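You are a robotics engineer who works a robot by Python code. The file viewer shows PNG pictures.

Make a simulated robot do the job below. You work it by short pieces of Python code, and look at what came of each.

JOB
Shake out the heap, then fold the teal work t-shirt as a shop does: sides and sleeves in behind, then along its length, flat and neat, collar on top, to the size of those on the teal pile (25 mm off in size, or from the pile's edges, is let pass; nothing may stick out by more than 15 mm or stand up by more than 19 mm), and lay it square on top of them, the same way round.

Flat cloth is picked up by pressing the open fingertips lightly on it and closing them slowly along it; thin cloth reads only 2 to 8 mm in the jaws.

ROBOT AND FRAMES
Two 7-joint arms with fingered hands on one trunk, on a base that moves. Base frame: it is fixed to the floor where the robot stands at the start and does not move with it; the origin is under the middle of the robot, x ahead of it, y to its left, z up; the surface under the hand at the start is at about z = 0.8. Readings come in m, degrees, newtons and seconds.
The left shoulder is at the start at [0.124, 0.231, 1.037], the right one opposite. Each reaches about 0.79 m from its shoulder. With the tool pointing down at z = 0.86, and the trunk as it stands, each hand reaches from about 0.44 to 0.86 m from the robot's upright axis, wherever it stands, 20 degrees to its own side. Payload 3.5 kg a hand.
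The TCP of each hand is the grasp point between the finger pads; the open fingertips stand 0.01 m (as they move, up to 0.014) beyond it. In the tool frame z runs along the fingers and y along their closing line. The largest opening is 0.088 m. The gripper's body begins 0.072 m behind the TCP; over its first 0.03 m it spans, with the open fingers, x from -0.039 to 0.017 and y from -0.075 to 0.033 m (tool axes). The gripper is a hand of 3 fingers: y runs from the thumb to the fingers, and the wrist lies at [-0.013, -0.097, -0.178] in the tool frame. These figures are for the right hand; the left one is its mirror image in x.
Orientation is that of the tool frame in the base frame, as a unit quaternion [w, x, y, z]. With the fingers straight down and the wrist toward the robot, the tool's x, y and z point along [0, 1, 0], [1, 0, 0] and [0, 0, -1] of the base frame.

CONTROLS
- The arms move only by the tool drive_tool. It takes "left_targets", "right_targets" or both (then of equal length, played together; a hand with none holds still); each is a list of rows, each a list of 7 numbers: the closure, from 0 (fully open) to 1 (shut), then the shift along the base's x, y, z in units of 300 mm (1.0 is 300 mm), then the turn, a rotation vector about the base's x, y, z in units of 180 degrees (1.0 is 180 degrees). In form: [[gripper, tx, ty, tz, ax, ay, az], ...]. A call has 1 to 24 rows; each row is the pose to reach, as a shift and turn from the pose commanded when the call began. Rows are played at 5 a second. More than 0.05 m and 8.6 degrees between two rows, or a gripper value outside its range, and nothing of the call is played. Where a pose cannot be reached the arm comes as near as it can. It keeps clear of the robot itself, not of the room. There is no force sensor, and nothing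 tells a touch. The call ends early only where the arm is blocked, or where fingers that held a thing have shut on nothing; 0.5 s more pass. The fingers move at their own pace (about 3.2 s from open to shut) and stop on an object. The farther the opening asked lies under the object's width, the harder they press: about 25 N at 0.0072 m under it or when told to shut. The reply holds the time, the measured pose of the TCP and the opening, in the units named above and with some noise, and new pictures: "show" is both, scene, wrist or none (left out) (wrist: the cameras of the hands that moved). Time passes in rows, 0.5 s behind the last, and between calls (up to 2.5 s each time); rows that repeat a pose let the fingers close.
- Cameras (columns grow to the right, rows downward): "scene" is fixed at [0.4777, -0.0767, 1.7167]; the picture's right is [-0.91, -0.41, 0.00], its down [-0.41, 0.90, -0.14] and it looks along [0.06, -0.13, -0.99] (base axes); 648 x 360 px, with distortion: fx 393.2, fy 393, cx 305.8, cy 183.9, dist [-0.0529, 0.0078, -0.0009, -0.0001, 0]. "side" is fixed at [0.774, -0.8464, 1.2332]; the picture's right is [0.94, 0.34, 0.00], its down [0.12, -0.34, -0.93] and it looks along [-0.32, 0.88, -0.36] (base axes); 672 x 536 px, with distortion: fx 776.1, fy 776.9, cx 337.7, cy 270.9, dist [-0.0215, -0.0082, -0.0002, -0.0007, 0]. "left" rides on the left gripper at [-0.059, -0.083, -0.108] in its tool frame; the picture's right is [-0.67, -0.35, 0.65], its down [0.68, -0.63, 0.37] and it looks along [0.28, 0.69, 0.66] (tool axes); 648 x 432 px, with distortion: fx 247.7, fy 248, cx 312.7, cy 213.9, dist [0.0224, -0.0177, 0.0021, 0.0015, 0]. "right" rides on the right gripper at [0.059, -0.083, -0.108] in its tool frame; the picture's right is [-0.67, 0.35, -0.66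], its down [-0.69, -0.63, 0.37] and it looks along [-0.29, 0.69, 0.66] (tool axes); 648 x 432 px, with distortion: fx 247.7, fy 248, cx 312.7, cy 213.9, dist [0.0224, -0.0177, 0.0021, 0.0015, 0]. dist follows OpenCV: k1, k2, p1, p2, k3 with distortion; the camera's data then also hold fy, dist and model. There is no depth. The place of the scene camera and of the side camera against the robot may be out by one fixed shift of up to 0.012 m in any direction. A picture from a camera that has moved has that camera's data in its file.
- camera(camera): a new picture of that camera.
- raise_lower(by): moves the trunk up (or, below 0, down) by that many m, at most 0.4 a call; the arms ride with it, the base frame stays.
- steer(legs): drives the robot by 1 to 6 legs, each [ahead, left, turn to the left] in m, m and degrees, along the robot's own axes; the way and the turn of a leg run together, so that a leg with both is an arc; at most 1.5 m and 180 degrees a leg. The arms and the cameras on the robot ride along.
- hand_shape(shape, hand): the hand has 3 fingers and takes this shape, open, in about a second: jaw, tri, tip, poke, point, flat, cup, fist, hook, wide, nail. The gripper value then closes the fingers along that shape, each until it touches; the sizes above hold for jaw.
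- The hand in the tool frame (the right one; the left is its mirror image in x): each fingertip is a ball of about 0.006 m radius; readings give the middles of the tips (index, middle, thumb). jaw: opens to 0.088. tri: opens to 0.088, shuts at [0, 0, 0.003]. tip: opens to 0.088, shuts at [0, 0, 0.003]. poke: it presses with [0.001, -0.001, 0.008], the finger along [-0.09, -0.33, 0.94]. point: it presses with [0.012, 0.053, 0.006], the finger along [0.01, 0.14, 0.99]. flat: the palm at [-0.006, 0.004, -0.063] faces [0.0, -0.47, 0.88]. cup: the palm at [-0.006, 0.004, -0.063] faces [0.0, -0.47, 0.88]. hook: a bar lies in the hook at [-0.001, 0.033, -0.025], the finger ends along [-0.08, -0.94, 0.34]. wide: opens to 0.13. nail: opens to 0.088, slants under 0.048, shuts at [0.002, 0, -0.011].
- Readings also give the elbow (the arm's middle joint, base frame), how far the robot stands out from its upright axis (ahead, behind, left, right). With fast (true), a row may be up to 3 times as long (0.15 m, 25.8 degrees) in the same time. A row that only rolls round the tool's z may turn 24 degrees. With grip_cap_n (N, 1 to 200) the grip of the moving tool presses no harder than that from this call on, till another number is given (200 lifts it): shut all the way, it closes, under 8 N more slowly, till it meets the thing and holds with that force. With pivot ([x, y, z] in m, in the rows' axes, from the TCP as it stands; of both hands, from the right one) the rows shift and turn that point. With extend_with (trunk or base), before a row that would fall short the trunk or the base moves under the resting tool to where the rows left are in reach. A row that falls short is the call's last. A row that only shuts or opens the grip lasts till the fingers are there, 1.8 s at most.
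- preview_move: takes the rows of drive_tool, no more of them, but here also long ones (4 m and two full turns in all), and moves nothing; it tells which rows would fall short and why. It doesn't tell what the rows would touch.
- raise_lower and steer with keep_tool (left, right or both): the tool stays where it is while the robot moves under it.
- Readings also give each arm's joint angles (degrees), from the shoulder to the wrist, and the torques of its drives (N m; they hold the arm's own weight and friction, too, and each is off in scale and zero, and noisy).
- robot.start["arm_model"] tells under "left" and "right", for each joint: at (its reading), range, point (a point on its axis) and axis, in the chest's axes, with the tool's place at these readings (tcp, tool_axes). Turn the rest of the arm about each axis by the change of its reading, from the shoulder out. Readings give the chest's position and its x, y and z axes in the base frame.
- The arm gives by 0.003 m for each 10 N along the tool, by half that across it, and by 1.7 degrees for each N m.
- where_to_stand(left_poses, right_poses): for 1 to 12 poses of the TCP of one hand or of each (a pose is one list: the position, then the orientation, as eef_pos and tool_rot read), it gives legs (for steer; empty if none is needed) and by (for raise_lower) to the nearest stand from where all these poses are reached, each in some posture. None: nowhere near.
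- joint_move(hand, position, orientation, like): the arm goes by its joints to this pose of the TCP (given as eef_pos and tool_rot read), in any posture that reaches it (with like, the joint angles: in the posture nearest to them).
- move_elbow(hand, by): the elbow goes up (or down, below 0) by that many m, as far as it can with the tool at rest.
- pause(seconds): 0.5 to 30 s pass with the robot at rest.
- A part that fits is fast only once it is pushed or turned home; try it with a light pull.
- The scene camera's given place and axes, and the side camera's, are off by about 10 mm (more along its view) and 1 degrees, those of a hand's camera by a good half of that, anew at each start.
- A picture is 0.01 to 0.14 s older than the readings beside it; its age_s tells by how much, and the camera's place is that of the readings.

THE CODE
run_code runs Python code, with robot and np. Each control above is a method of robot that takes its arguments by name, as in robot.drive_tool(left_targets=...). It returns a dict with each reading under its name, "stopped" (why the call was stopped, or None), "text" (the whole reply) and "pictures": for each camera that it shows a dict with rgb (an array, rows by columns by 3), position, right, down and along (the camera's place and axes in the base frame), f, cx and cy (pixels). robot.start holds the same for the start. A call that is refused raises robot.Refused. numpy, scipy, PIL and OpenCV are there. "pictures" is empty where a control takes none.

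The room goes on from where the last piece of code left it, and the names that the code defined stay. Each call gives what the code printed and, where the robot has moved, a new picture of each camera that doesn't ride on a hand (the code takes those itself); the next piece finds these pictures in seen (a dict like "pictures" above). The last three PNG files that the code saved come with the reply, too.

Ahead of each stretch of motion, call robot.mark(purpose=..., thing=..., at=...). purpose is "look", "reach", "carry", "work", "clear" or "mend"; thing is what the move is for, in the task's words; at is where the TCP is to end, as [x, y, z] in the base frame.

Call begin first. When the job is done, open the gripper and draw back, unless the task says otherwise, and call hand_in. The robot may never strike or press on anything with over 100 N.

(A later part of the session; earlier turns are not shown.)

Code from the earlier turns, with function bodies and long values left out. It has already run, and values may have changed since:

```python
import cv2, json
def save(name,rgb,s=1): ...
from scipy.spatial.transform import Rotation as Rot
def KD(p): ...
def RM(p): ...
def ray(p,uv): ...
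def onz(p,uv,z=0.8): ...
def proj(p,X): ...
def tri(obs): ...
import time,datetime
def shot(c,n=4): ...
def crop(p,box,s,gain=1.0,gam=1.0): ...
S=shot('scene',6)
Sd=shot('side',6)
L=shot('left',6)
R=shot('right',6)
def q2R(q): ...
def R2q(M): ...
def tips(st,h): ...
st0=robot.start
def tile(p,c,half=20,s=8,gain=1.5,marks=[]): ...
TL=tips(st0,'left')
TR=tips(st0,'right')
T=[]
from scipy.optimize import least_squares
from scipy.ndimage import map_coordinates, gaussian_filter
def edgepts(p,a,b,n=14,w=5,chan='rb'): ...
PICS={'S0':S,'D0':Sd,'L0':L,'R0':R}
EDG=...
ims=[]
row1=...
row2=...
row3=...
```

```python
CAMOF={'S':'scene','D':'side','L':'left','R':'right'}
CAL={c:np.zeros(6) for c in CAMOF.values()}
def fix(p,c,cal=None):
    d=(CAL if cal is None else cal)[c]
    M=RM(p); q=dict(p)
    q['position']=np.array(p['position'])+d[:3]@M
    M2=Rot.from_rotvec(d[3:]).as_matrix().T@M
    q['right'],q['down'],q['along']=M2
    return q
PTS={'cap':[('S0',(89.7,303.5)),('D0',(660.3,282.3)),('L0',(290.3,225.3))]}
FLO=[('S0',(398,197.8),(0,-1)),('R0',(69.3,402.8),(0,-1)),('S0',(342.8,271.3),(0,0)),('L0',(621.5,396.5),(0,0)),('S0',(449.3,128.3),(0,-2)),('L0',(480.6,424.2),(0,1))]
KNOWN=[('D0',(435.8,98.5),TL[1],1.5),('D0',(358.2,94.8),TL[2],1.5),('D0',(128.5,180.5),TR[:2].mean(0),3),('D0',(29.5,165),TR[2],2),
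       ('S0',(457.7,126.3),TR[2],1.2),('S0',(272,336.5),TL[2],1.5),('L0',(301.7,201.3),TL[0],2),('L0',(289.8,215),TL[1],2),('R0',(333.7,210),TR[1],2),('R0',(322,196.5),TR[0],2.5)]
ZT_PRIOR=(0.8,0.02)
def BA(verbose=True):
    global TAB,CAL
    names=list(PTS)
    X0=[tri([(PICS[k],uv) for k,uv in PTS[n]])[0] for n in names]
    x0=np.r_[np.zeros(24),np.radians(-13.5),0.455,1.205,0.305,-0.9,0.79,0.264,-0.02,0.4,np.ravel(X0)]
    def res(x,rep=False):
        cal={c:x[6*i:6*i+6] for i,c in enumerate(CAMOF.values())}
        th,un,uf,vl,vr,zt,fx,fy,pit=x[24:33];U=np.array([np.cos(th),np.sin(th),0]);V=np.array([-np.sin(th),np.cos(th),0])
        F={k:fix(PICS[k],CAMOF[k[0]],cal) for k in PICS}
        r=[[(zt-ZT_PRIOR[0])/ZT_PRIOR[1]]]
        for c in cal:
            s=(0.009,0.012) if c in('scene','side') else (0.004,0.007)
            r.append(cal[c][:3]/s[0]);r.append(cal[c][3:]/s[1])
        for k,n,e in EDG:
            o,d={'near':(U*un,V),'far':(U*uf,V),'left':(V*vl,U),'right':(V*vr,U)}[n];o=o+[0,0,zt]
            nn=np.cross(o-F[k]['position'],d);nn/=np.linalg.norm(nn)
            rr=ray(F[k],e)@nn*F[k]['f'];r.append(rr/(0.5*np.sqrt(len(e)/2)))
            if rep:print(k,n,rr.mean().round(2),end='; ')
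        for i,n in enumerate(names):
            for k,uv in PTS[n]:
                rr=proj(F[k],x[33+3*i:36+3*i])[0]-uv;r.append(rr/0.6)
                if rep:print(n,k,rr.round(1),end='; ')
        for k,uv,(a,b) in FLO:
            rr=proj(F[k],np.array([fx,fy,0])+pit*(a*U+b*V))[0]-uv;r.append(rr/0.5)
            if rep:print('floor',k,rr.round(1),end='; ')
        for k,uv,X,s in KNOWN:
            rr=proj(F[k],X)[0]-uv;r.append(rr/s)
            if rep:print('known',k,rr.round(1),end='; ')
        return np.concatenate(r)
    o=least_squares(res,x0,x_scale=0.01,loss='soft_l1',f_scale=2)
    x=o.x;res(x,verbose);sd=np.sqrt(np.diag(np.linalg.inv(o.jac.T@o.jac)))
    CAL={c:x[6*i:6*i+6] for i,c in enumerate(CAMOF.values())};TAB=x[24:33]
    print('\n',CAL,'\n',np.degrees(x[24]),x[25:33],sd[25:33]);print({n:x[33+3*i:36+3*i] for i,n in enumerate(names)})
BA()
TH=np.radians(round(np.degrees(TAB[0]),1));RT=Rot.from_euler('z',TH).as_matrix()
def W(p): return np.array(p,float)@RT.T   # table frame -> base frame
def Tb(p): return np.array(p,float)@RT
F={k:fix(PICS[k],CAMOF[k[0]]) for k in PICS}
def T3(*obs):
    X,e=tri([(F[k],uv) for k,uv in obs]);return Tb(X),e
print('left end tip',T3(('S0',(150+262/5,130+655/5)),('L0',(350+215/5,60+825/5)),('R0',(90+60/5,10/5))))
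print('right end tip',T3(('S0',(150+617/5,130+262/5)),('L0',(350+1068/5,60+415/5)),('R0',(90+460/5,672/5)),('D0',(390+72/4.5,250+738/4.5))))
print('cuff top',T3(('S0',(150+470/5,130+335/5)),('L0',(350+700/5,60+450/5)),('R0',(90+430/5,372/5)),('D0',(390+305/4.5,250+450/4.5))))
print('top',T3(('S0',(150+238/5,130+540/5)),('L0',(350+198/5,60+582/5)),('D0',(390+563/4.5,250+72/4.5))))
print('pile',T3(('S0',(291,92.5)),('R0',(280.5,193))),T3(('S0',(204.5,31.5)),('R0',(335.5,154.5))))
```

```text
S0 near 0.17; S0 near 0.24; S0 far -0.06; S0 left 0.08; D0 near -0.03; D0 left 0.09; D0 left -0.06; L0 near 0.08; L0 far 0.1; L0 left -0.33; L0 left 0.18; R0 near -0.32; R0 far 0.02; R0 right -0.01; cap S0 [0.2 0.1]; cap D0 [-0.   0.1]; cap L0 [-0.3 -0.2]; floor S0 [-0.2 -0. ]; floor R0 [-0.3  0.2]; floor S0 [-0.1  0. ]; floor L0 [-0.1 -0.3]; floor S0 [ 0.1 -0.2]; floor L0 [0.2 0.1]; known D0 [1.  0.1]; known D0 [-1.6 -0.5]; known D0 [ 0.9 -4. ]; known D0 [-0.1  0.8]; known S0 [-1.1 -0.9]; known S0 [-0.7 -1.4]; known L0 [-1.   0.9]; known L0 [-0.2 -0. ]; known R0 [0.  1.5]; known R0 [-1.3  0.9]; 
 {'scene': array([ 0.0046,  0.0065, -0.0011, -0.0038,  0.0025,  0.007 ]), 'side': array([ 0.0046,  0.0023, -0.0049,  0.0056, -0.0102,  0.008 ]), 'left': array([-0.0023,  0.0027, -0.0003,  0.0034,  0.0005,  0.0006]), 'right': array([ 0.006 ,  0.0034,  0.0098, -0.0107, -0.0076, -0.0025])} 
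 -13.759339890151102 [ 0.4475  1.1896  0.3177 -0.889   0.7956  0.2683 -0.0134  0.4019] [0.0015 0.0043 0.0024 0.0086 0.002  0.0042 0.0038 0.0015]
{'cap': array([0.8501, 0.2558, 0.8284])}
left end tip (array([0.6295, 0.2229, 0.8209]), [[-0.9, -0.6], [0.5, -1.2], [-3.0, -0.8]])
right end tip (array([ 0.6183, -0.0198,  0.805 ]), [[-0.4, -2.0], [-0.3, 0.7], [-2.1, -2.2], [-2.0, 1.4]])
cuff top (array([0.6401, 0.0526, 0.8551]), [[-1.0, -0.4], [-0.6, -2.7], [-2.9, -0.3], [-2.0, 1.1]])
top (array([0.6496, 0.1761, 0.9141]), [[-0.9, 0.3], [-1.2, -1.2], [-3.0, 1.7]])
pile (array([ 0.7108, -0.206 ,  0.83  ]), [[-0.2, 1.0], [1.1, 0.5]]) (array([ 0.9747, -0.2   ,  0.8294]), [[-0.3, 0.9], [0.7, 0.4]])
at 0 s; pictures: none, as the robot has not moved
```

```python
AM=robot.start['arm_model']
def fk(h,q,full=False):
    m=AM[h];Rm=np.eye(3);t=np.zeros(3);pts=[];axs=[]
    for i in range(7):
        a=np.array(m['axis'][i]);a=a/np.linalg.norm(a);p=np.array(m['point'][i])
        pts.append(Rm@p+t);axs.append(Rm@a)
        an=np.radians(q[i]-m['at'][i]);K=np.array([[0,-a[2],a[1]],[a[2],0,-a[0]],[-a[1],a[0],0]])
        Ri=np.eye(3)+np.sin(an)*K+(1-np.cos(an))*K@K
        t=Rm@(p-Ri@p)+t;Rm=Rm@Ri
    pos=Rm@np.array(m['tcp'])+t;Ro=Rm@np.array(m['tool_axes']).T
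    return (pos,Ro,np.array(pts),np.array(axs)) if full else (pos,Ro)
def ik(h,pos,Ro,q0,it=60):
    lim=np.array(AM[h]['range'])+[3,-3];q=np.clip(np.array(q0,float),lim[:,0],lim[:,1])
    for i in range(it):
        p,Rr,pts,axs=fk(h,q,True)
        e=np.r_[pos-p,0.25*Rot.from_matrix(Ro@Rr.T).as_rotvec()]
        if np.linalg.norm(e)<5e-4:break
        J=np.r_[np.cross(axs,p-pts).T,0.25*axs.T]
        w=np.ones(7)
        for _ in range(2):
            Jw=J*w;dq=np.degrees(w*(Jw.T@np.linalg.solve(Jw@Jw.T+1e-4*np.eye(6),e)))
            w=np.where(((q<=lim[:,0]+1e-6)&(dq<0))|((q>=lim[:,1]-1e-6)&(dq>0)),0,w)
        dq*=min(1,15/max(abs(dq).max(),1e-9));q=np.clip(q+dq,lim[:,0],lim[:,1])
    return q,np.linalg.norm(e),pts
R0=np.array([[0,1,0],[1,0,0],[0,0,-1.]]).T
def ori(yaw=0,pitch=0,roll=0):
    # table frame; yaw: direction thumb->fingers from +u; pitch>0: fingers lean toward that direction; roll about it
    return Rot.from_euler('z',yaw,degrees=True).as_matrix()@Rot.from_euler('y',-pitch,degrees=True).as_matrix()@Rot.from_euler('x',roll,degrees=True).as_matrix()@R0
def chest(u,v,head=0,cz=1.0224,cx=0.068,pit=17.9):
    Rz=Rot.from_euler('z',head,degrees=True).as_matrix()
    return np.array([u,v,0])+Rz@[cx,0,cz],Rz@Rot.from_euler('y',pit,degrees=True).as_matrix()
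print(np.array(st0['chest position'])+np.array(st0['chest axes']).T@fk('left',AM['left']['at'])[0])
rng=np.random.default_rng(0)
def reach(h,pos,Ro,ch,n=3):
    c,Rc=ch;best=None
    for k in range(n):
        q0=np.array(AM[h]['at'])+(0 if k==0 else rng.normal(0,35,7))
        q,e,pts=ik(h,Rc.T@(np.array(pos)-c),Rc.T@Ro,q0)
        if best is None or e<best[1]:best=(q,e,pts@Rc.T+c)
        if e<1e-3:break
    return best
ch=chest(0,0)
for yaw,pitch in[(0,0),(0,25),(45,0),(90,0),(-30,0)]:
    print('right arm yaw',yaw,'pitch',pitch)
    for v in(0.25,0.1,-0.05,-0.2,-0.35):
        print('%5.2f'%v,''.join('#' if reach('right',[u,v,0.805],ori(yaw,pitch),ch,2)[1]<1e-3 else '.' for u in np.arange(0.25,1.01,0.05)))
```

```text
[0.5047 0.0828 1.1002]
right arm yaw 0 pitch 0
 0.25 .######.........
 0.10 ..##.#####......
-0.05 ...#.######.....
-0.20 ....########....
-0.35 ....#######.....
right arm yaw 0 pitch 25
 0.25 ...#.###........
 0.10 .....######.....
-0.05 ....########....
-0.20 .....#.######...
-0.35 .....########...
right arm yaw 45 pitch 0
 0.25 #.######........
 0.10 ...#######......
-0.05 ...########.....
-0.20 ...########.....
-0.35 ..########......
right arm yaw 90 pitch 0
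 0.25 .######.........
 0.10 .#.######.......
-0.05 ..#######.......
-0.20 ..########......
-0.35 #########.......
right arm yaw -30 pitch 0
 0.25 ................
 0.10 ...######.......
-0.05 ....#######.....
-0.20 ....########....
-0.35 ....########....
at 0 s; pictures: none, as the robot has not moved
```

```python
ZT=0.7956
def ortho(p,ur=(0.4,1.22),vr=(-0.6,0.45),z=None,res=0.001,gain=1.5,grid=0.05,marks=[],gam=1.0):
    z=ZT if z is None else z
    us=np.arange(ur[1],ur[0],-res);vs=np.arange(vr[1],vr[0],-res)
    UU,VV=np.meshgrid(us,vs,indexing='ij')
    uv=proj(p,W(np.c_[UU.ravel(),VV.ravel(),np.full(UU.size,z)])).astype(np.float32)
    a=cv2.remap(np.asarray(p['rgb'],np.float32),uv[:,0].reshape(UU.shape),uv[:,1].reshape(UU.shape),cv2.INTER_CUBIC)
    a=np.ascontiguousarray((255*(np.clip(a*gain,0,255)/255)**gam).astype(np.uint8))
    if grid:
        gu=np.arange(np.ceil(ur[0]/grid),ur[1]/grid)*grid;gv=np.arange(np.ceil(vr[0]/grid),vr[1]/grid)*grid
        for u in gu:
            y=int(round((ur[1]-u)/res));cv2.putText(a,'%.2f'%u,(2,y+4),0,0.4,(255,255,0),1)
            for v in gv: cv2.drawMarker(a,(int(round((vr[1]-v)/res)),y),(255,255,255),cv2.MARKER_CROSS,5,1)
        for v in gv: cv2.putText(a,'%.2f'%v,(int((vr[1]-v)/res)-16,12),0,0.4,(255,255,0),1)
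    for m in marks: cv2.drawMarker(a,(int(round((vr[1]-m[1])/res)),int(round((ur[1]-m[0])/res))),(255,0,0),cv2.MARKER_CROSS,12,1)
    return a
save('a.png',np.hstack([ortho(F[k],(0.55,0.9),(-0.08,0.3),0.82,0.0005,1.8) for k in('S0','L0')]))
save('b.png',np.hstack([ortho(F[k],(0.6,1.1),(-0.65,-0.15),0.83,0.00075,1.8) for k in('S0','R0')]))
```

```text
at 0 s; pictures: a.png, b.png
```

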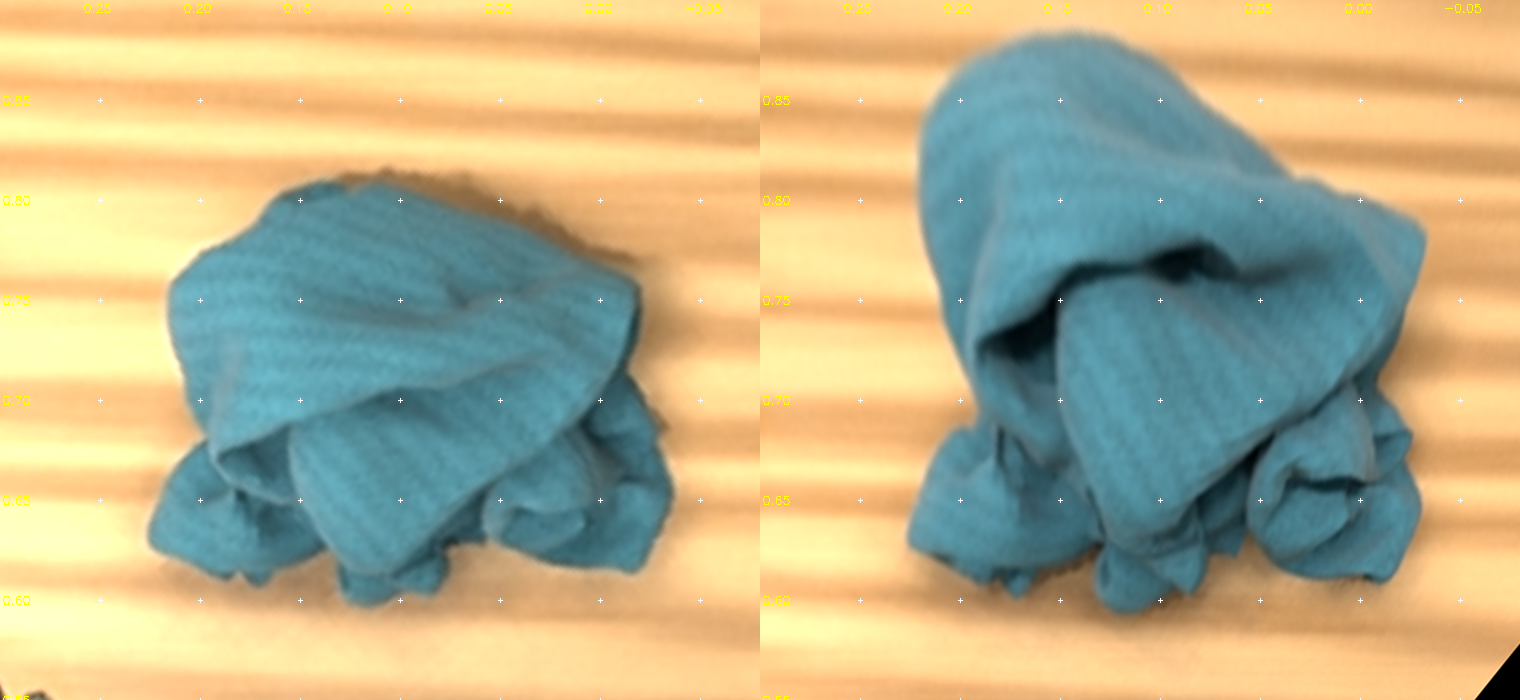

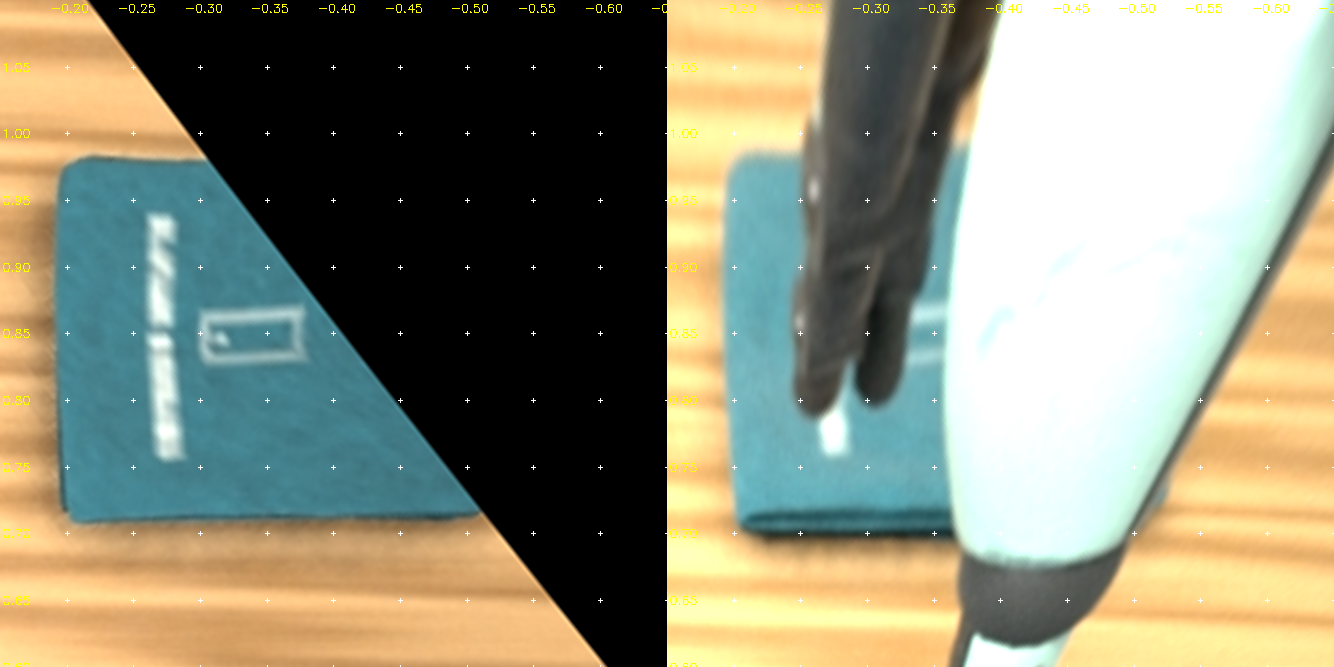

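```python
from scipy.spatial.transform import Slerp
HS=('left','right')
CMD={};ST=dict(robot.start);GR={'left':0.0,'right':0.0}
def meas(h,st=None):
    st=st or ST
    return Tb(st[h+'_eef_pos']),RT.T@q2R(st[h+'_tool_rot'])
def sync(hs=HS):
    for h in hs: CMD[h]=meas(h)
sync()
def upd(r):
    for k,v in r.items():
        if k not in('pictures','text'):ST[k]=v
def rep():
    print('t',ST['time'],'stopped',ST['stopped'],'base',Tb([*ST['robot x, y, heading'][:2],0])[:2],round(ST['robot x, y, heading'][2]-np.degrees(TH),1),'chest',Tb(ST['chest position']),round(np.degrees(np.arcsin(-ST['chest axes'][0][2])),1),ST['trunk travel left (down, up)'])
    for h in HS:
        p,Rm=meas(h)
        print(h,p,'err mm',((p-CMD[h][0])*1000).round(1),'deg',np.degrees(Rot.from_matrix(Rm@CMD[h][1].T).magnitude()).round(1),'open',ST[h+'_opening'],'q',ST[h+'_joint angles'],'elb',Tb(ST[h+'_elbow']).round(2))
def path(h,wps,ns):
    # wps: list of (pos,rot,grip), None keeps; ns rows for each stretch
    p,Rm=CMD[h];g=GR[h];out=[]
    for (p1,R1,g1),n in zip(wps,ns):
        p1=p if p1 is None else np.array(p1,float);R1=Rm if R1 is None else R1;g1=g if g1 is None else g1
        sl=Slerp([0,1],Rot.from_matrix([Rm,R1]))
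        for t in np.arange(1,n+1)/n: out.append((p+(p1-p)*t,sl(t).as_matrix(),g+(g1-g)*t))
        p,Rm,g=p1,R1,g1
    return out
def smooth(h,tr,k=1):
    Pp=np.array([CMD[h][0]]+[a[0] for a in tr])
    for _ in range(k): Pp[1:-1]=0.25*Pp[:-2]+0.5*Pp[1:-1]+0.25*Pp[2:]
    return [(Pp[i+1],a[1],a[2]) for i,a in enumerate(tr)]
def rows(h,tr):
    p0,Rr=CMD[h]
    return [[float(np.clip(g,0,1)),*map(float,W(p-p0)/0.3),*map(float,W(Rot.from_matrix(Rm@Rr.T).as_rotvec())/np.pi)] for p,Rm,g in tr]
def preview(**trs):
    r=robot.preview_move(**{h+'_targets':rows(h,t[:24]) for h,t in trs.items()});print(r['text'][:900]);return r
def play(left=None,right=None,quiet=False,**kw):
    trs={h:t for h,t in(('left',left),('right',right)) if t}
    n=len(next(iter(trs.values())));k=int(np.ceil(n/24));sz=int(np.ceil(n/k))
    for i in range(0,n,sz):
        r=robot.drive_tool(**{h+'_targets':rows(h,t[i:i+sz]) for h,t in trs.items()},**kw);upd(r)
        for h,t in trs.items():
            a=t[i:i+sz][-1];CMD[h]=(a[0],a[1]);GR[h]=a[2]
        if r['stopped']:
            print('STOPPED',r['text'][:600]);rep();sync(trs);return False
    if not quiet:rep()
    return True
def need(h,wps,step=0.04,ang=7.5):
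    p,Rm=CMD[h];ns=[]
    for p1,R1,g in wps:
        p1=p if p1 is None else np.array(p1,float);R1=Rm if R1 is None else R1
        ns.append(max(1,int(np.ceil(max(np.linalg.norm(p1-p)/step,np.degrees(Rot.from_matrix(R1@Rm.T).magnitude())/ang)))));p,Rm=p1,R1
    return ns
def plan(left=None,right=None,step=0.04,ns=None,sm=1,ang=7.5):
    w={h:t for h,t in(('left',left),('right',right)) if t}
    if ns is None: ns=np.max([need(h,t,step,ang) for h,t in w.items()],0)
    return {h:smooth(h,path(h,t,ns),sm) for h,t in w.items()}
def go(left=None,right=None,step=0.04,ns=None,sm=1,ang=7.5,**kw): return play(**plan(left,right,step,ns,sm,ang),**kw)
def mark(purpose,thing,at): robot.mark(purpose=purpose,thing=thing,at=[float(x) for x in W(at)])
def look(cs=('scene','side','left','right'),n=2,tag=None):
    out={}
    for c in cs:
        p=shot(c,n);out[c]=fix(p,c)
        if tag:
            k={'scene':'S','side':'D','left':'L','right':'R'}[c]+tag;PICS[k]=p;F[k]=out[c];STS[tag]=dict(ST)
    return out
STS={}
def u8(p,gain=1.4,gam=1.0): return (255*(np.clip(p['rgb']*gain,0,255)/255)**gam).astype(np.uint8)
def steer_to(u,v,head=0,**kw):
    x,y,hd=ST['robot x, y, heading'];dth=head+np.degrees(TH)-hd
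    d=Rot.from_euler('z',-(hd+dth/2),degrees=True).apply(W([u,v,0])-[x,y,0])
    if abs(dth)>0.01: d*=np.radians(dth/2)/np.sin(np.radians(dth/2))
    r=robot.steer(legs=[[float(d[0]),float(d[1]),float(dth)]],**kw);upd(r);sync();return r
mark('reach','heap of the teal work t-shirt',[0.63,0.24,0.94])
steer_to(0.08,0.06);rep()
OL=ori(-5,0,-18);OR=ori(5,0,18)
print(OL[:,2],OR[:,2])
pl=plan(left=[([0.63,0.245,0.94],OL,0)],right=[([0.635,-0.055,0.94],OR,0)])
preview(**pl)
```

```text
t 1.8 stopped None base [0.0847 0.0664] 0.2 chest [0.1491 0.0635 1.0224] 17.9 [-0.111, 0.343]
left [0.5914 0.1483 1.0973] err mm [0. 0. 0.] deg 0.0 open 0.0878 q [132.6, 61.2, -67.7, 107.0, 129.7, -119.1, 115.9] elb [0.43 0.43 1.19]
right [ 0.4519 -0.2797  1.0916] err mm [0. 0. 0.] deg 0.0 open 0.0878 q [107.4, 127.3, -43.3, 128.7, 147.3, -103.7, 70.1] elb [ 0.15 -0.45  1.13]
[-0.0269 -0.3078 -0.9511] [-0.0269  0.3078 -0.9511]
every row is in reach
left fingertips at the last pose, as now bent (base frame): [[0.714, 0.068, 0.941], [0.719, 0.08, 0.936], [0.622, 0.105, 0.94]]
right fingertips at the last pose, as now bent (base frame): [[0.652, -0.206, 0.941], [0.651, -0.219, 0.936], [0.554, -0.196, 0.941]]
at 2 s; pictures: scene, side
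```

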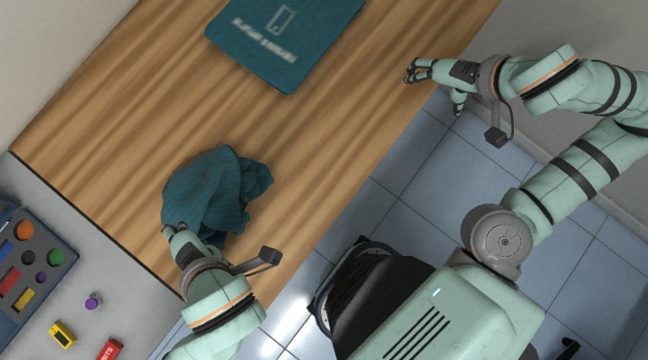

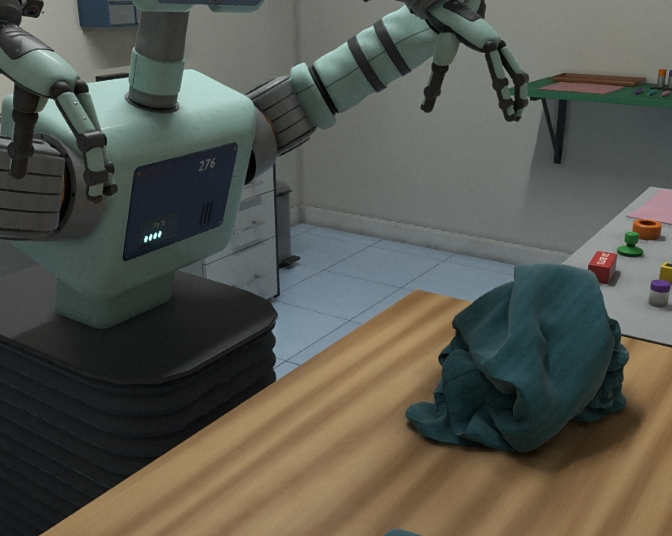

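```python
V=look(tag='1')
t=time.time()
play(**pl)
print(time.time()-t)
V=look(tag='2')
save('a.png',np.vstack([np.hstack([u8(F['L1']),u8(F['R1'])]),np.hstack([u8(F['L2']),u8(F['R2'])])]),1.2)
```

```text
t 4.6 stopped None base [0.0846 0.0664] 0.3 chest [0.1501 0.0648 1.0223] 18.0 [-0.111, 0.343]
left [0.6299 0.2465 0.9399] err mm [-0.1  1.5 -0.1] deg 0.1 open 0.0878 q [87.9, 83.9, -52.2, 121.3, 100.0, -74.2, 86.2] elb [0.37 0.55 1.07]
right [ 0.6353 -0.0542  0.9411] err mm [0.3 0.8 1.1] deg 0.4 open 0.0878 q [94.2, 73.0, -55.8, 120.1, 96.7, -82.2, 98.1] elb [ 0.42 -0.39  1.06]
2.9920156002044678
at 5 s; pictures: scene, side, a.png
```

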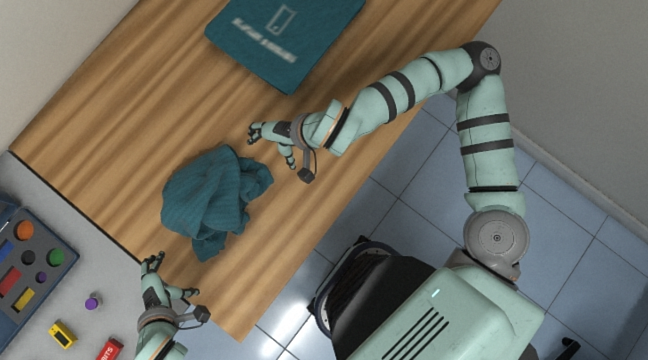

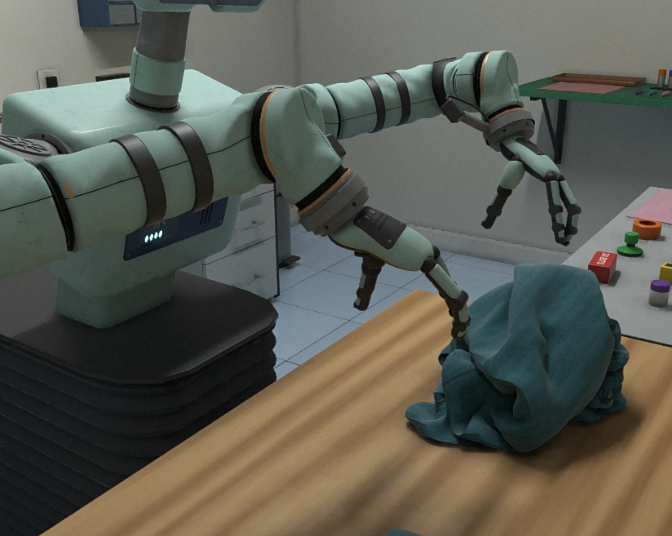

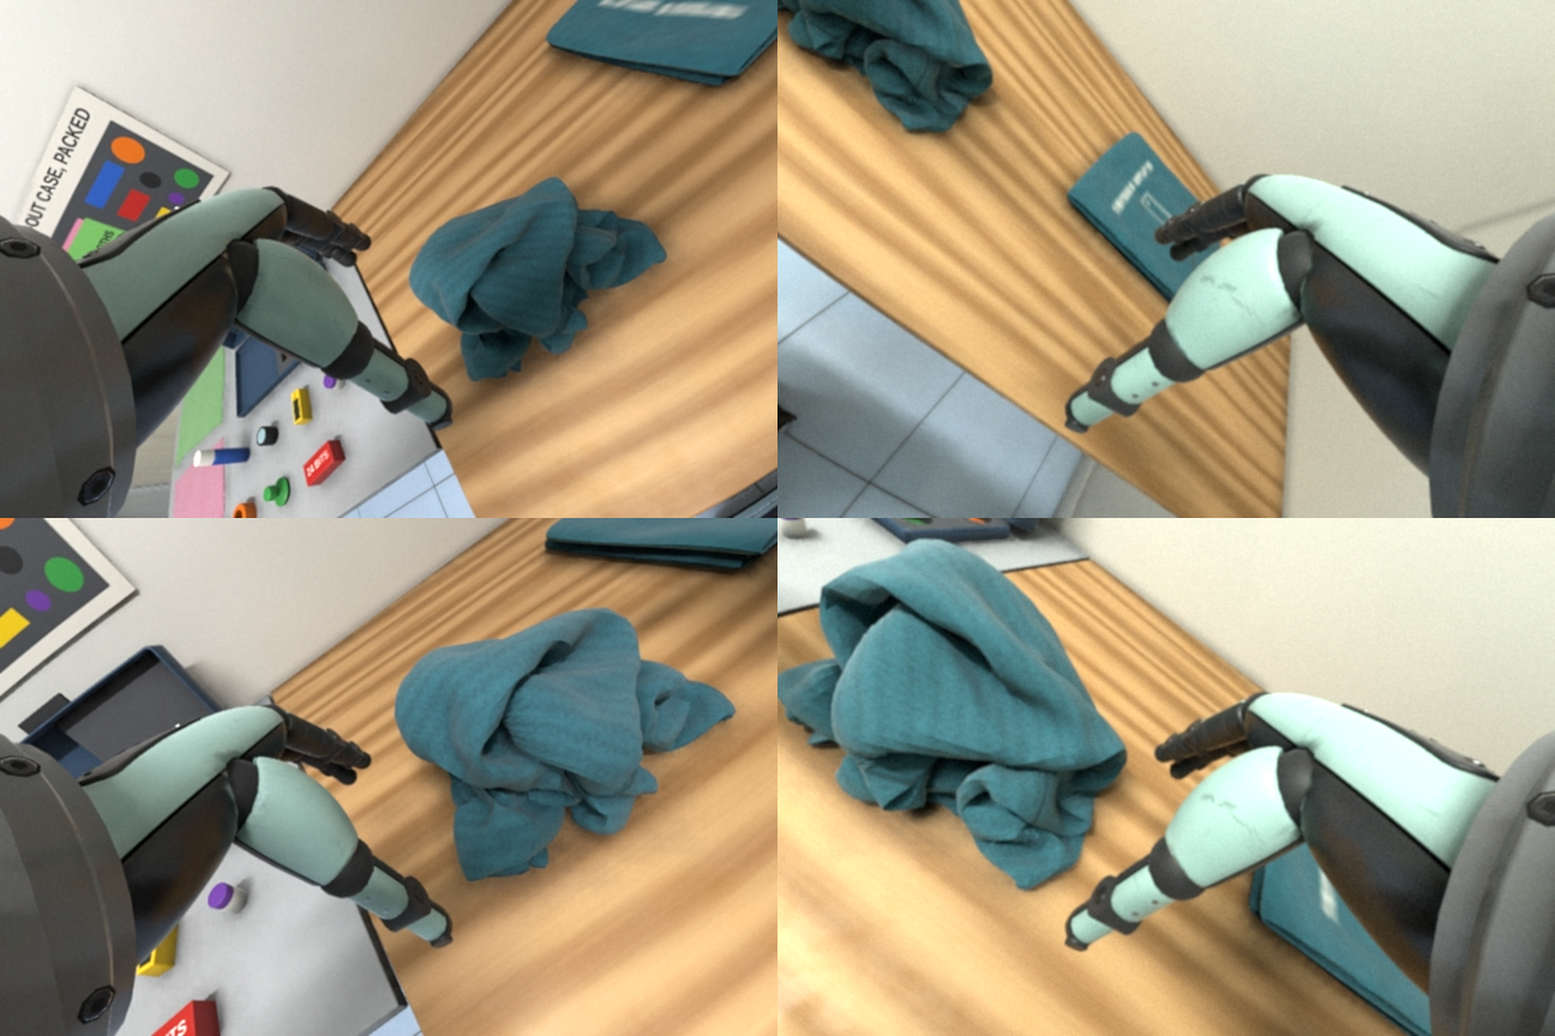

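```python
def addedge(k,name,a,b,n=10,w=5):
    un,uf,vl,vr,zt=TAB[1:6];Rt=Rot.from_euler('z',TAB[0]).as_matrix()
    f={'near':lambda s:[un,s,zt],'far':lambda s:[uf,s,zt],'left':lambda s:[s,vl,zt],'right':lambda s:[s,vr,zt]}[name]
    uv=proj(F[k],np.array([f(a),f(b)])@Rt.T)
    EDG.append((k,name,edgepts(PICS[k],uv[0],uv[1],n,w)))
EDG+=[('L1','far',edgepts(PICS['L1'],(288,160),(432,5))),('L1','left',edgepts(PICS['L1'],(372,378),(394,425),5)),('L1','left',edgepts(PICS['L1'],(306,228),(332,288),5)),('L1','near',edgepts(PICS['L1'],(578,427),(642,393),5)),
      ('R1','near',edgepts(PICS['R1'],(5,200),(235,360))),('R1','near',edgepts(PICS['R1'],(262,379),(328,425),4)),('R1','far',edgepts(PICS['R1'],(230,5),(368,155))),('R1','right',edgepts(PICS['R1'],(428,285),(422,425),8)),
      ('L2','far',edgepts(PICS['L2'],(235,141),(448,8))),('L2','left',edgepts(PICS['L2'],(306,345),(337,400),5)),
      ('R2','far',edgepts(PICS['R2'],(266,38),(398,139))),('R2','left',edgepts(PICS['R2'],(194,44),(255,35),5,3))]
T=[]
for k in('L1','L2','R2'):
    uv=proj(F[k],[0.8501,0.2558,0.8284]);T.append(tile(F[k],uv[0],16,8,1.3,uv))
save('a.png',np.hstack(T))
save('b.png',crop(F['L2'],(320,65,620,315),4.5,1.7))
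save('c.png',crop(F['R2'],(0,10,300,320),4,1.6))
```

```text
at 5 s; pictures: a.png, b.png, c.png
```

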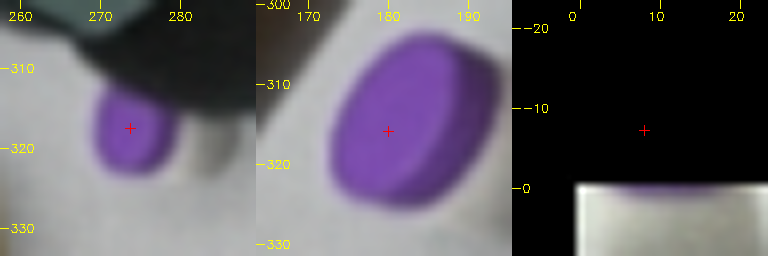

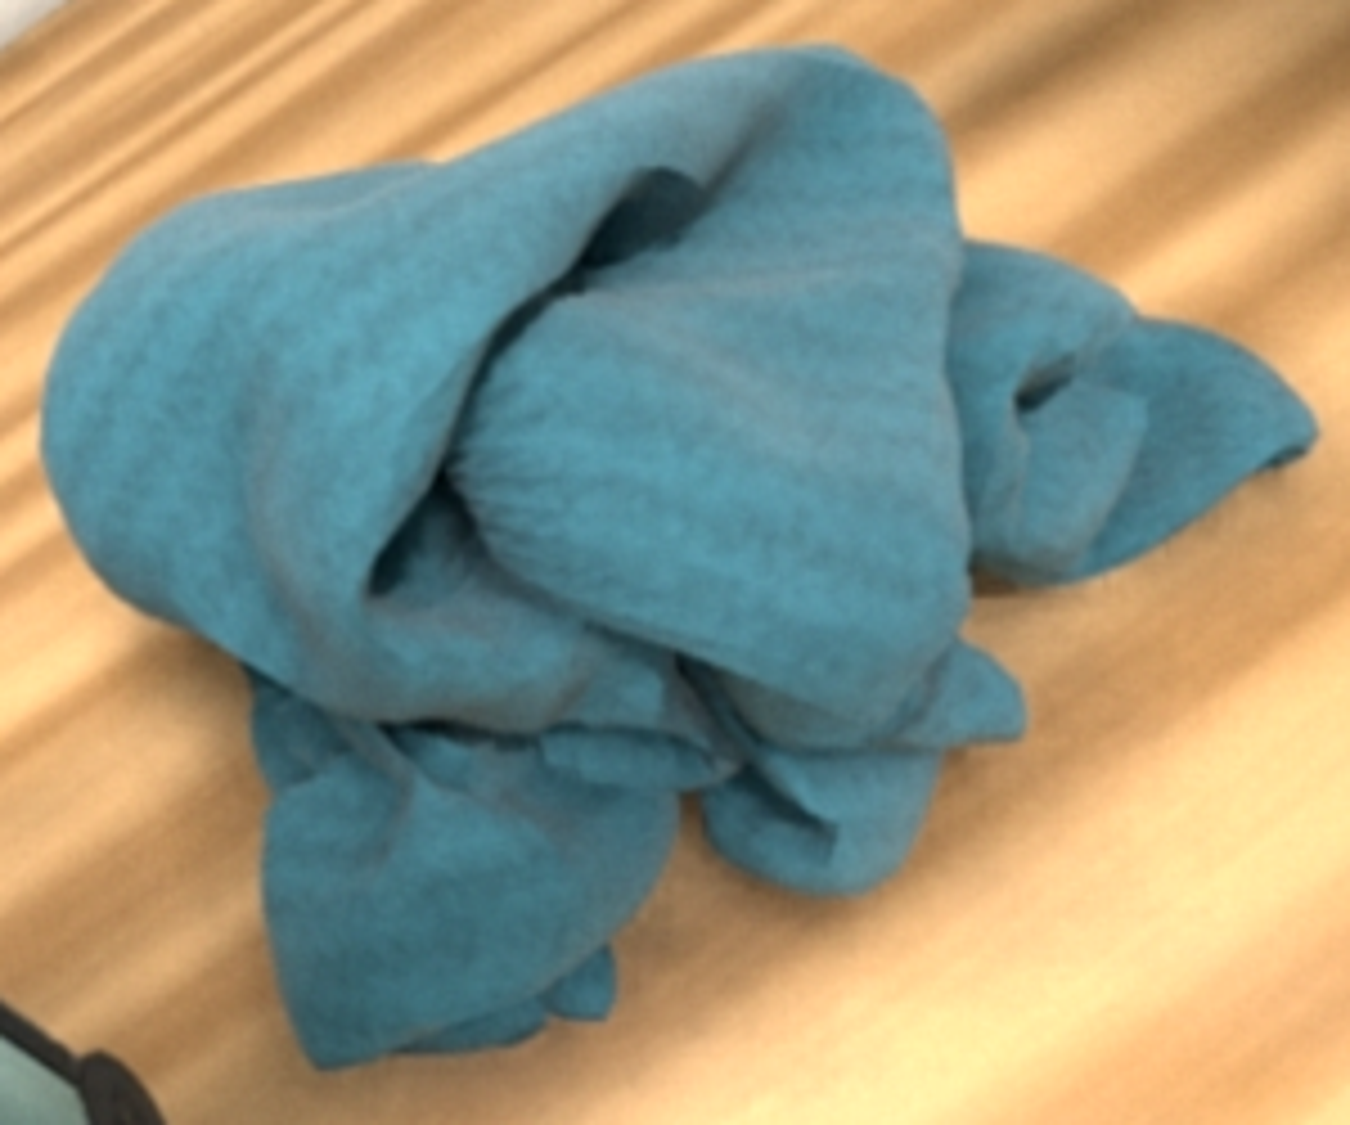

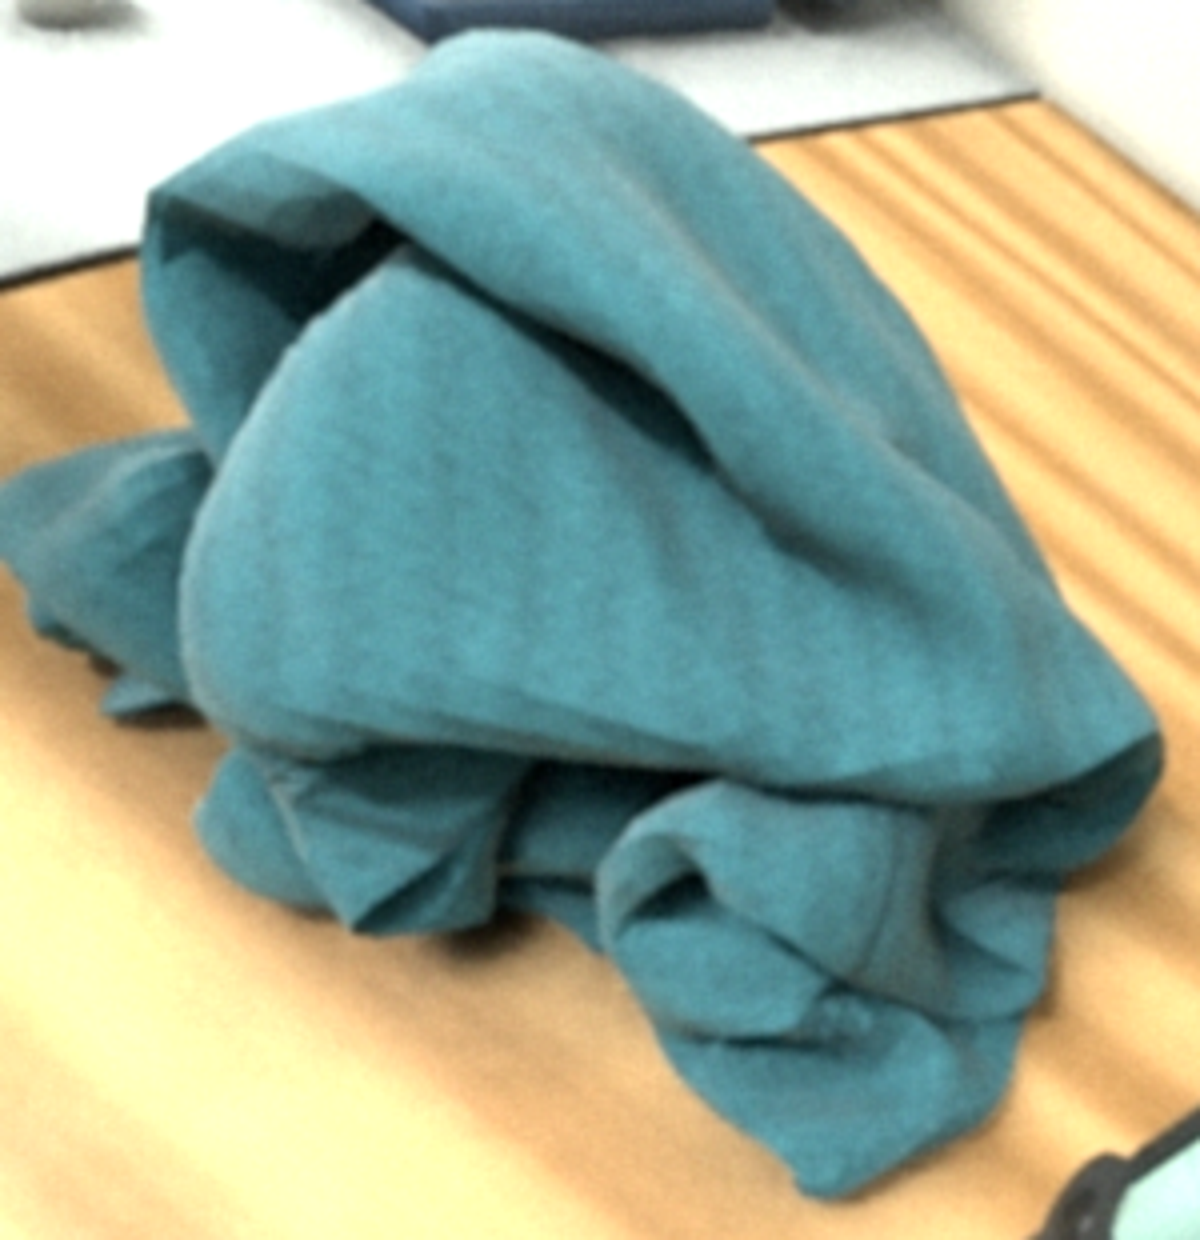

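```python
PTS['cap']+=[('L2',(180.7,314.5)),('L1',(273.2,317.3))]
BA()
def refix():
    for k in PICS:F[k]=fix(PICS[k],CAMOF[k[0]])
refix();ZT=TAB[5]
print(T3(('S0',(150+262/5,130+655/5)),('L2',(320+322/4.5,65+1065/4.5))),T3(('L2',(320+1315/4.5,65+435/4.5)),('R2',(830/4,10+1195/4))))
mark('reach','heap of the teal work t-shirt',[0.64,0.2,0.812])
go(left=[([0.635,0.225,0.87],None,0),([0.637,0.2,0.812],None,0)],right=[([0.64,-0.03,0.87],None,0),([0.642,-0.008,0.812],None,0)],step=0.03)
V=look(tag='3',n=1)
save('a.png',np.hstack([u8(F['L3']),u8(F['R3'])]),1.2)
print(ST['left_joint torques'],ST['right_joint torques'])
```

```text
S0 near 0.16; S0 near 0.3; S0 far -0.0; S0 left 0.09; D0 near -0.07; D0 left 0.12; D0 left -0.16; L0 near -0.08; L0 far 0.95; L0 left -0.3; L0 left 0.2; R0 near -0.12; R0 far 0.26; R0 right -0.23; L1 far 0.58; L1 left 0.18; L1 left -0.12; L1 near -0.04; R1 near 0.17; R1 near -0.21; R1 far -1.56; R1 right 0.21; L2 far -6.31; L2 left -0.08; R2 far 0.11; R2 left -0.27; cap S0 [-0.   0.1]; cap D0 [ 0. -0.]; cap L0 [-0.4 -0.1]; cap L2 [ 0.1 -0.1]; cap L1 [0.2 0.3]; floor S0 [-0.2 -0.2]; floor R0 [-0.   0.3]; floor S0 [ 0.1 -0.3]; floor L0 [-0.5 -0.2]; floor S0 [-0.1  0. ]; floor L0 [0.2 0.5]; known D0 [ 0.1 -0.4]; known D0 [-2.4 -1. ]; known D0 [ 1.6 -4.1]; known D0 [0.5 1. ]; known S0 [-1.7 -1.4]; known S0 [-0.3 -0.5]; known L0 [-0.3  1.7]; known L0 [0.4 0.9]; known R0 [-0.3 -0.3]; known R0 [-1.6 -0.8]; 
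 {'scene': array([ 0.0041,  0.0095, -0.    ,  0.0015,  0.004 ,  0.0124]), 'side': array([ 0.0025,  0.0023, -0.0062,  0.0048, -0.0076,  0.0104]), 'left': array([-0.0042,  0.0037,  0.0002,  0.0127,  0.0079, -0.0008]), 'right': array([ 0.005 ,  0.0037,  0.0093, -0.0166, -0.0007, -0.0004])} 
 -14.100672587030946 [ 0.4484  1.1906  0.3185 -0.8979  0.7954  0.2704 -0.02    0.4009] [0.0011 0.0034 0.002  0.0058 0.0014 0.0026 0.0025 0.0014]
{'cap': array([0.8518, 0.251 , 0.8285])}
(array([0.6317, 0.2227, 0.8101]), [[-0.5, -0.0], [1.3, 0.5]]) (array([ 0.619 , -0.0235,  0.8066]), [[-1.7, -1.0], [-1.3, 1.7]])
t 6.3 stopped None base [0.0846 0.0664] 0.2 chest [0.1489 0.0646 1.0226] 17.9 [-0.111, 0.343]
left [0.6356 0.2014 0.8133] err mm [-1.4  1.4  1.3] deg 0.1 open 0.0878 q [75.6, 70.3, -58.6, 121.2, 72.9, -69.0, 95.8] elb [0.4  0.53 0.99]
right [ 0.6413 -0.0076  0.8159] err mm [-0.7  0.4  3.9] deg 0.5 open 0.0873 q [81.6, 59.8, -62.4, 118.2, 70.9, -76.7, 105.2] elb [ 0.45 -0.35  0.98]
[10.08, 4.8, 4.39, 2.42, -0.15, 0.31, 0.07] [6.34, 3.72, 5.06, 1.05, 0.24, 0.17, 0.04]
at 7 s; pictures: scene, side, a.png
```

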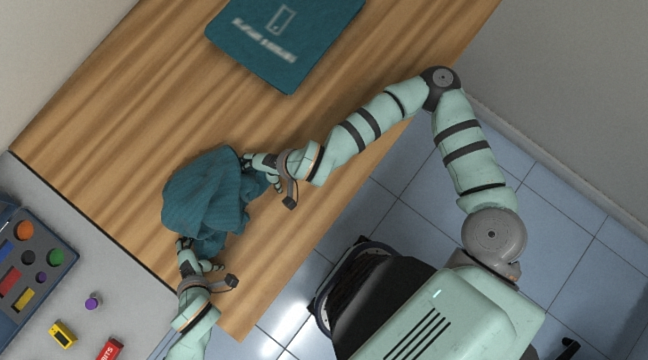

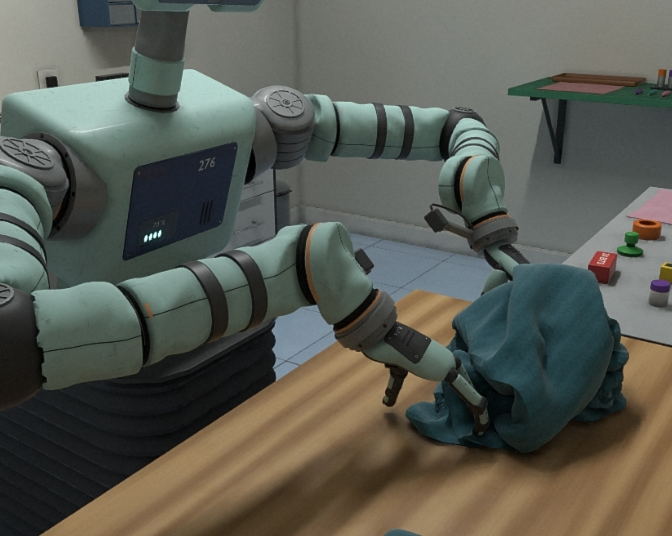

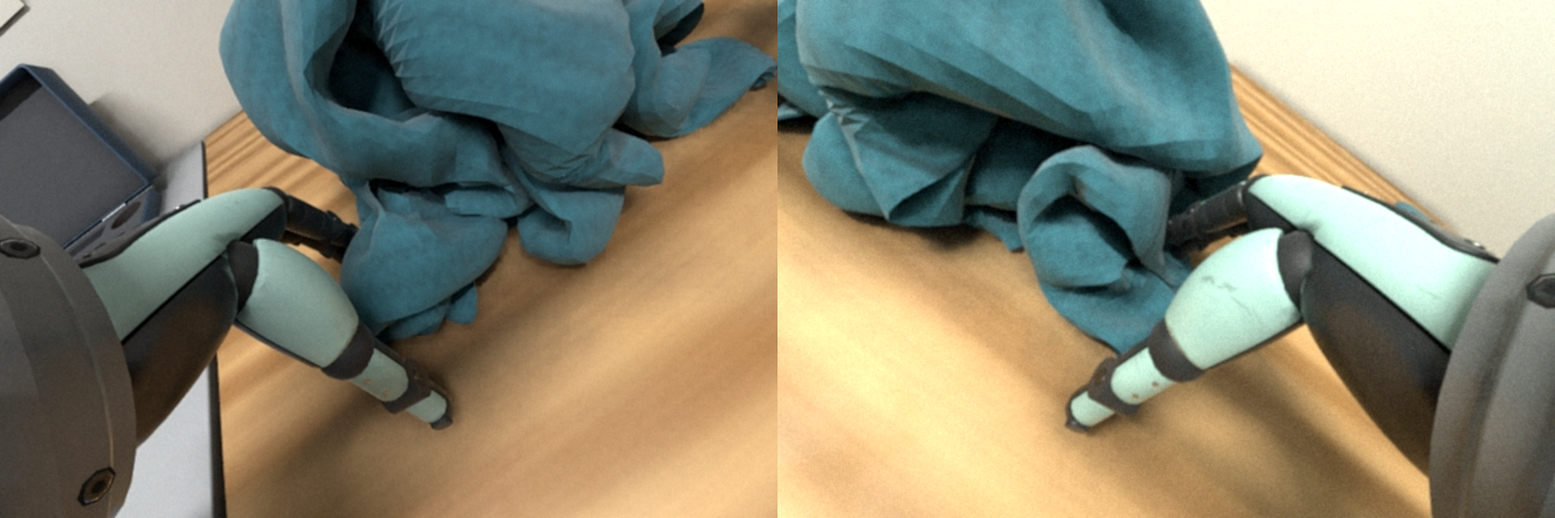

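```python
EDG[:]=[e for e in EDG if not(e[0]=='L2' and e[1]=='far')]
BA(False);refix();ZT=TAB[5]
mark('work','pinch two ends of the heap',[0.637,0.2,0.81])
t=time.time()
go(left=[([0.637,0.2,0.81],None,1),(None,None,1)],right=[([0.642,-0.008,0.814],None,1),(None,None,1)],ns=[15,2])
print(time.time()-t)
V=look(('left','right'),n=1)
save('a.png',np.hstack([u8(V['left']),u8(V['right'])]),1.2)
print(ST['left_fingertips'],ST['right_fingertips'])
```

```text
{'scene': array([ 0.0041,  0.0077,  0.0006, -0.0016,  0.0041,  0.0096]), 'side': array([ 0.0018,  0.0018, -0.0021,  0.006 , -0.0078,  0.0093]), 'left': array([-0.0033,  0.0032, -0.0002,  0.0071,  0.0052, -0.    ]), 'right': array([ 0.0061,  0.0035,  0.0092, -0.0142, -0.0046, -0.0008])} 
 -13.921762201817621 [ 0.4475  1.1868  0.3166 -0.8922  0.7974  0.268  -0.017   0.4011] [0.0011 0.0034 0.002  0.0057 0.0014 0.0026 0.0025 0.0014]
{'cap': array([0.849 , 0.2518, 0.8301])}
t 13.8 stopped None base [0.0846 0.0664] 0.2 chest [0.1499 0.0648 1.0223] 18.0 [-0.111, 0.343]
left [0.6367 0.2012 0.8111] err mm [-0.3  1.2  1.1] deg 0.1 open 0.0046 q [75.5, 70.1, -58.6, 121.1, 72.5, -68.9, 95.8] elb [0.4  0.53 0.99]
right [ 0.6418 -0.0068  0.8163] err mm [-0.2  1.2  2.3] deg 0.1 open 0.0084 q [81.9, 59.7, -62.3, 118.1, 71.6, -76.9, 105.1] elb [ 0.45 -0.35  0.98]
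212.94156169891357
[[-0.0036, 0.0102, 0.0037], [0.0095, 0.0031, -0.0003], [0.0011, -0.0006, -0.0012]] [[0.0002, 0.0091, 0.002], [-0.0088, 0.0098, 0.0036], [-0.003, -0.0065, 0.0009]]
at 14 s; pictures: scene, side, a.png
```

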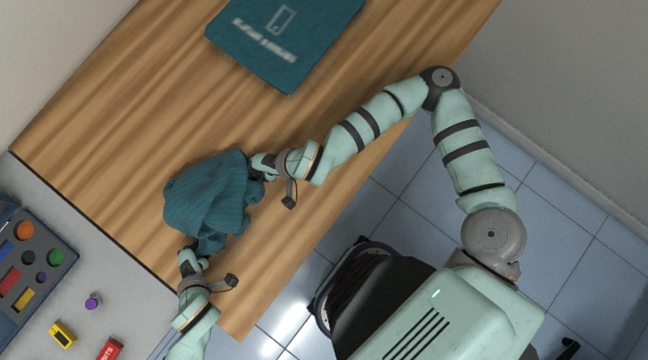

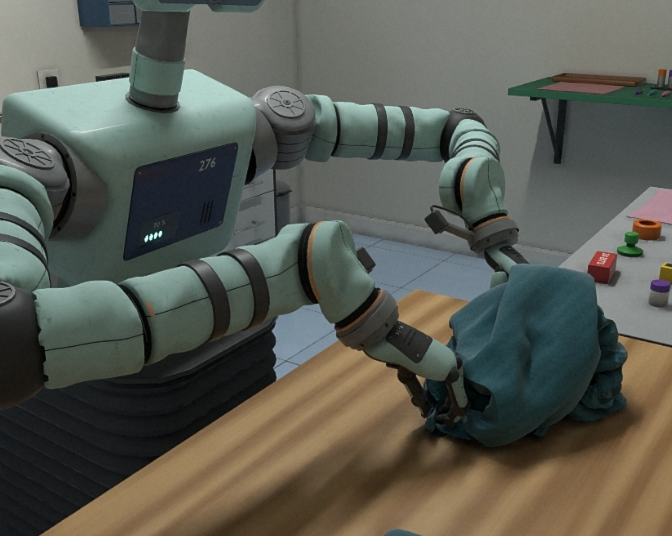

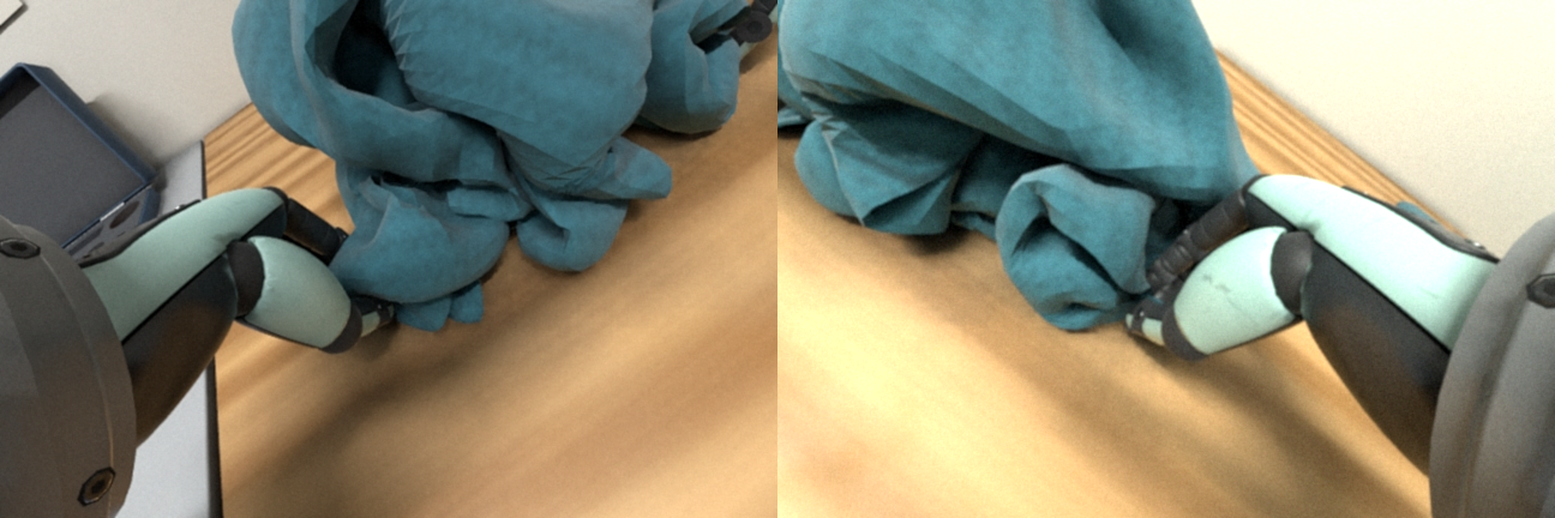

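```python
mark('work','lift the heap to shake it out',[0.64,0.2,1.13])
t=time.time()
r=robot.raise_lower(by=0.32);upd(r);sync();rep()
print(time.time()-t)
V=look(('left','right'),n=1)
save('a.png',np.hstack([u8(V['left']),u8(V['right'])]),1.2)
```

```text
t 18.4 stopped None base [0.0846 0.0664] 0.2 chest [0.0584 0.0644 1.357 ] 0.3 [-0.431, 0.023]
left [0.6379 0.201  1.1294] err mm [0. 0. 0.] deg 0.0 open 0.0013 q [59.2, 51.7, -57.2, 95.0, 74.9, -64.0, 75.6] elb [0.34 0.48 1.3 ]
right [ 0.643  -0.0067  1.1344] err mm [0. 0. 0.] deg 0.0 open 0.007 q [63.1, 43.0, -58.6, 92.0, 71.3, -69.3, 83.5] elb [ 0.37 -0.31  1.29]
117.81858038902283
at 19 s; pictures: scene, side, a.png
```

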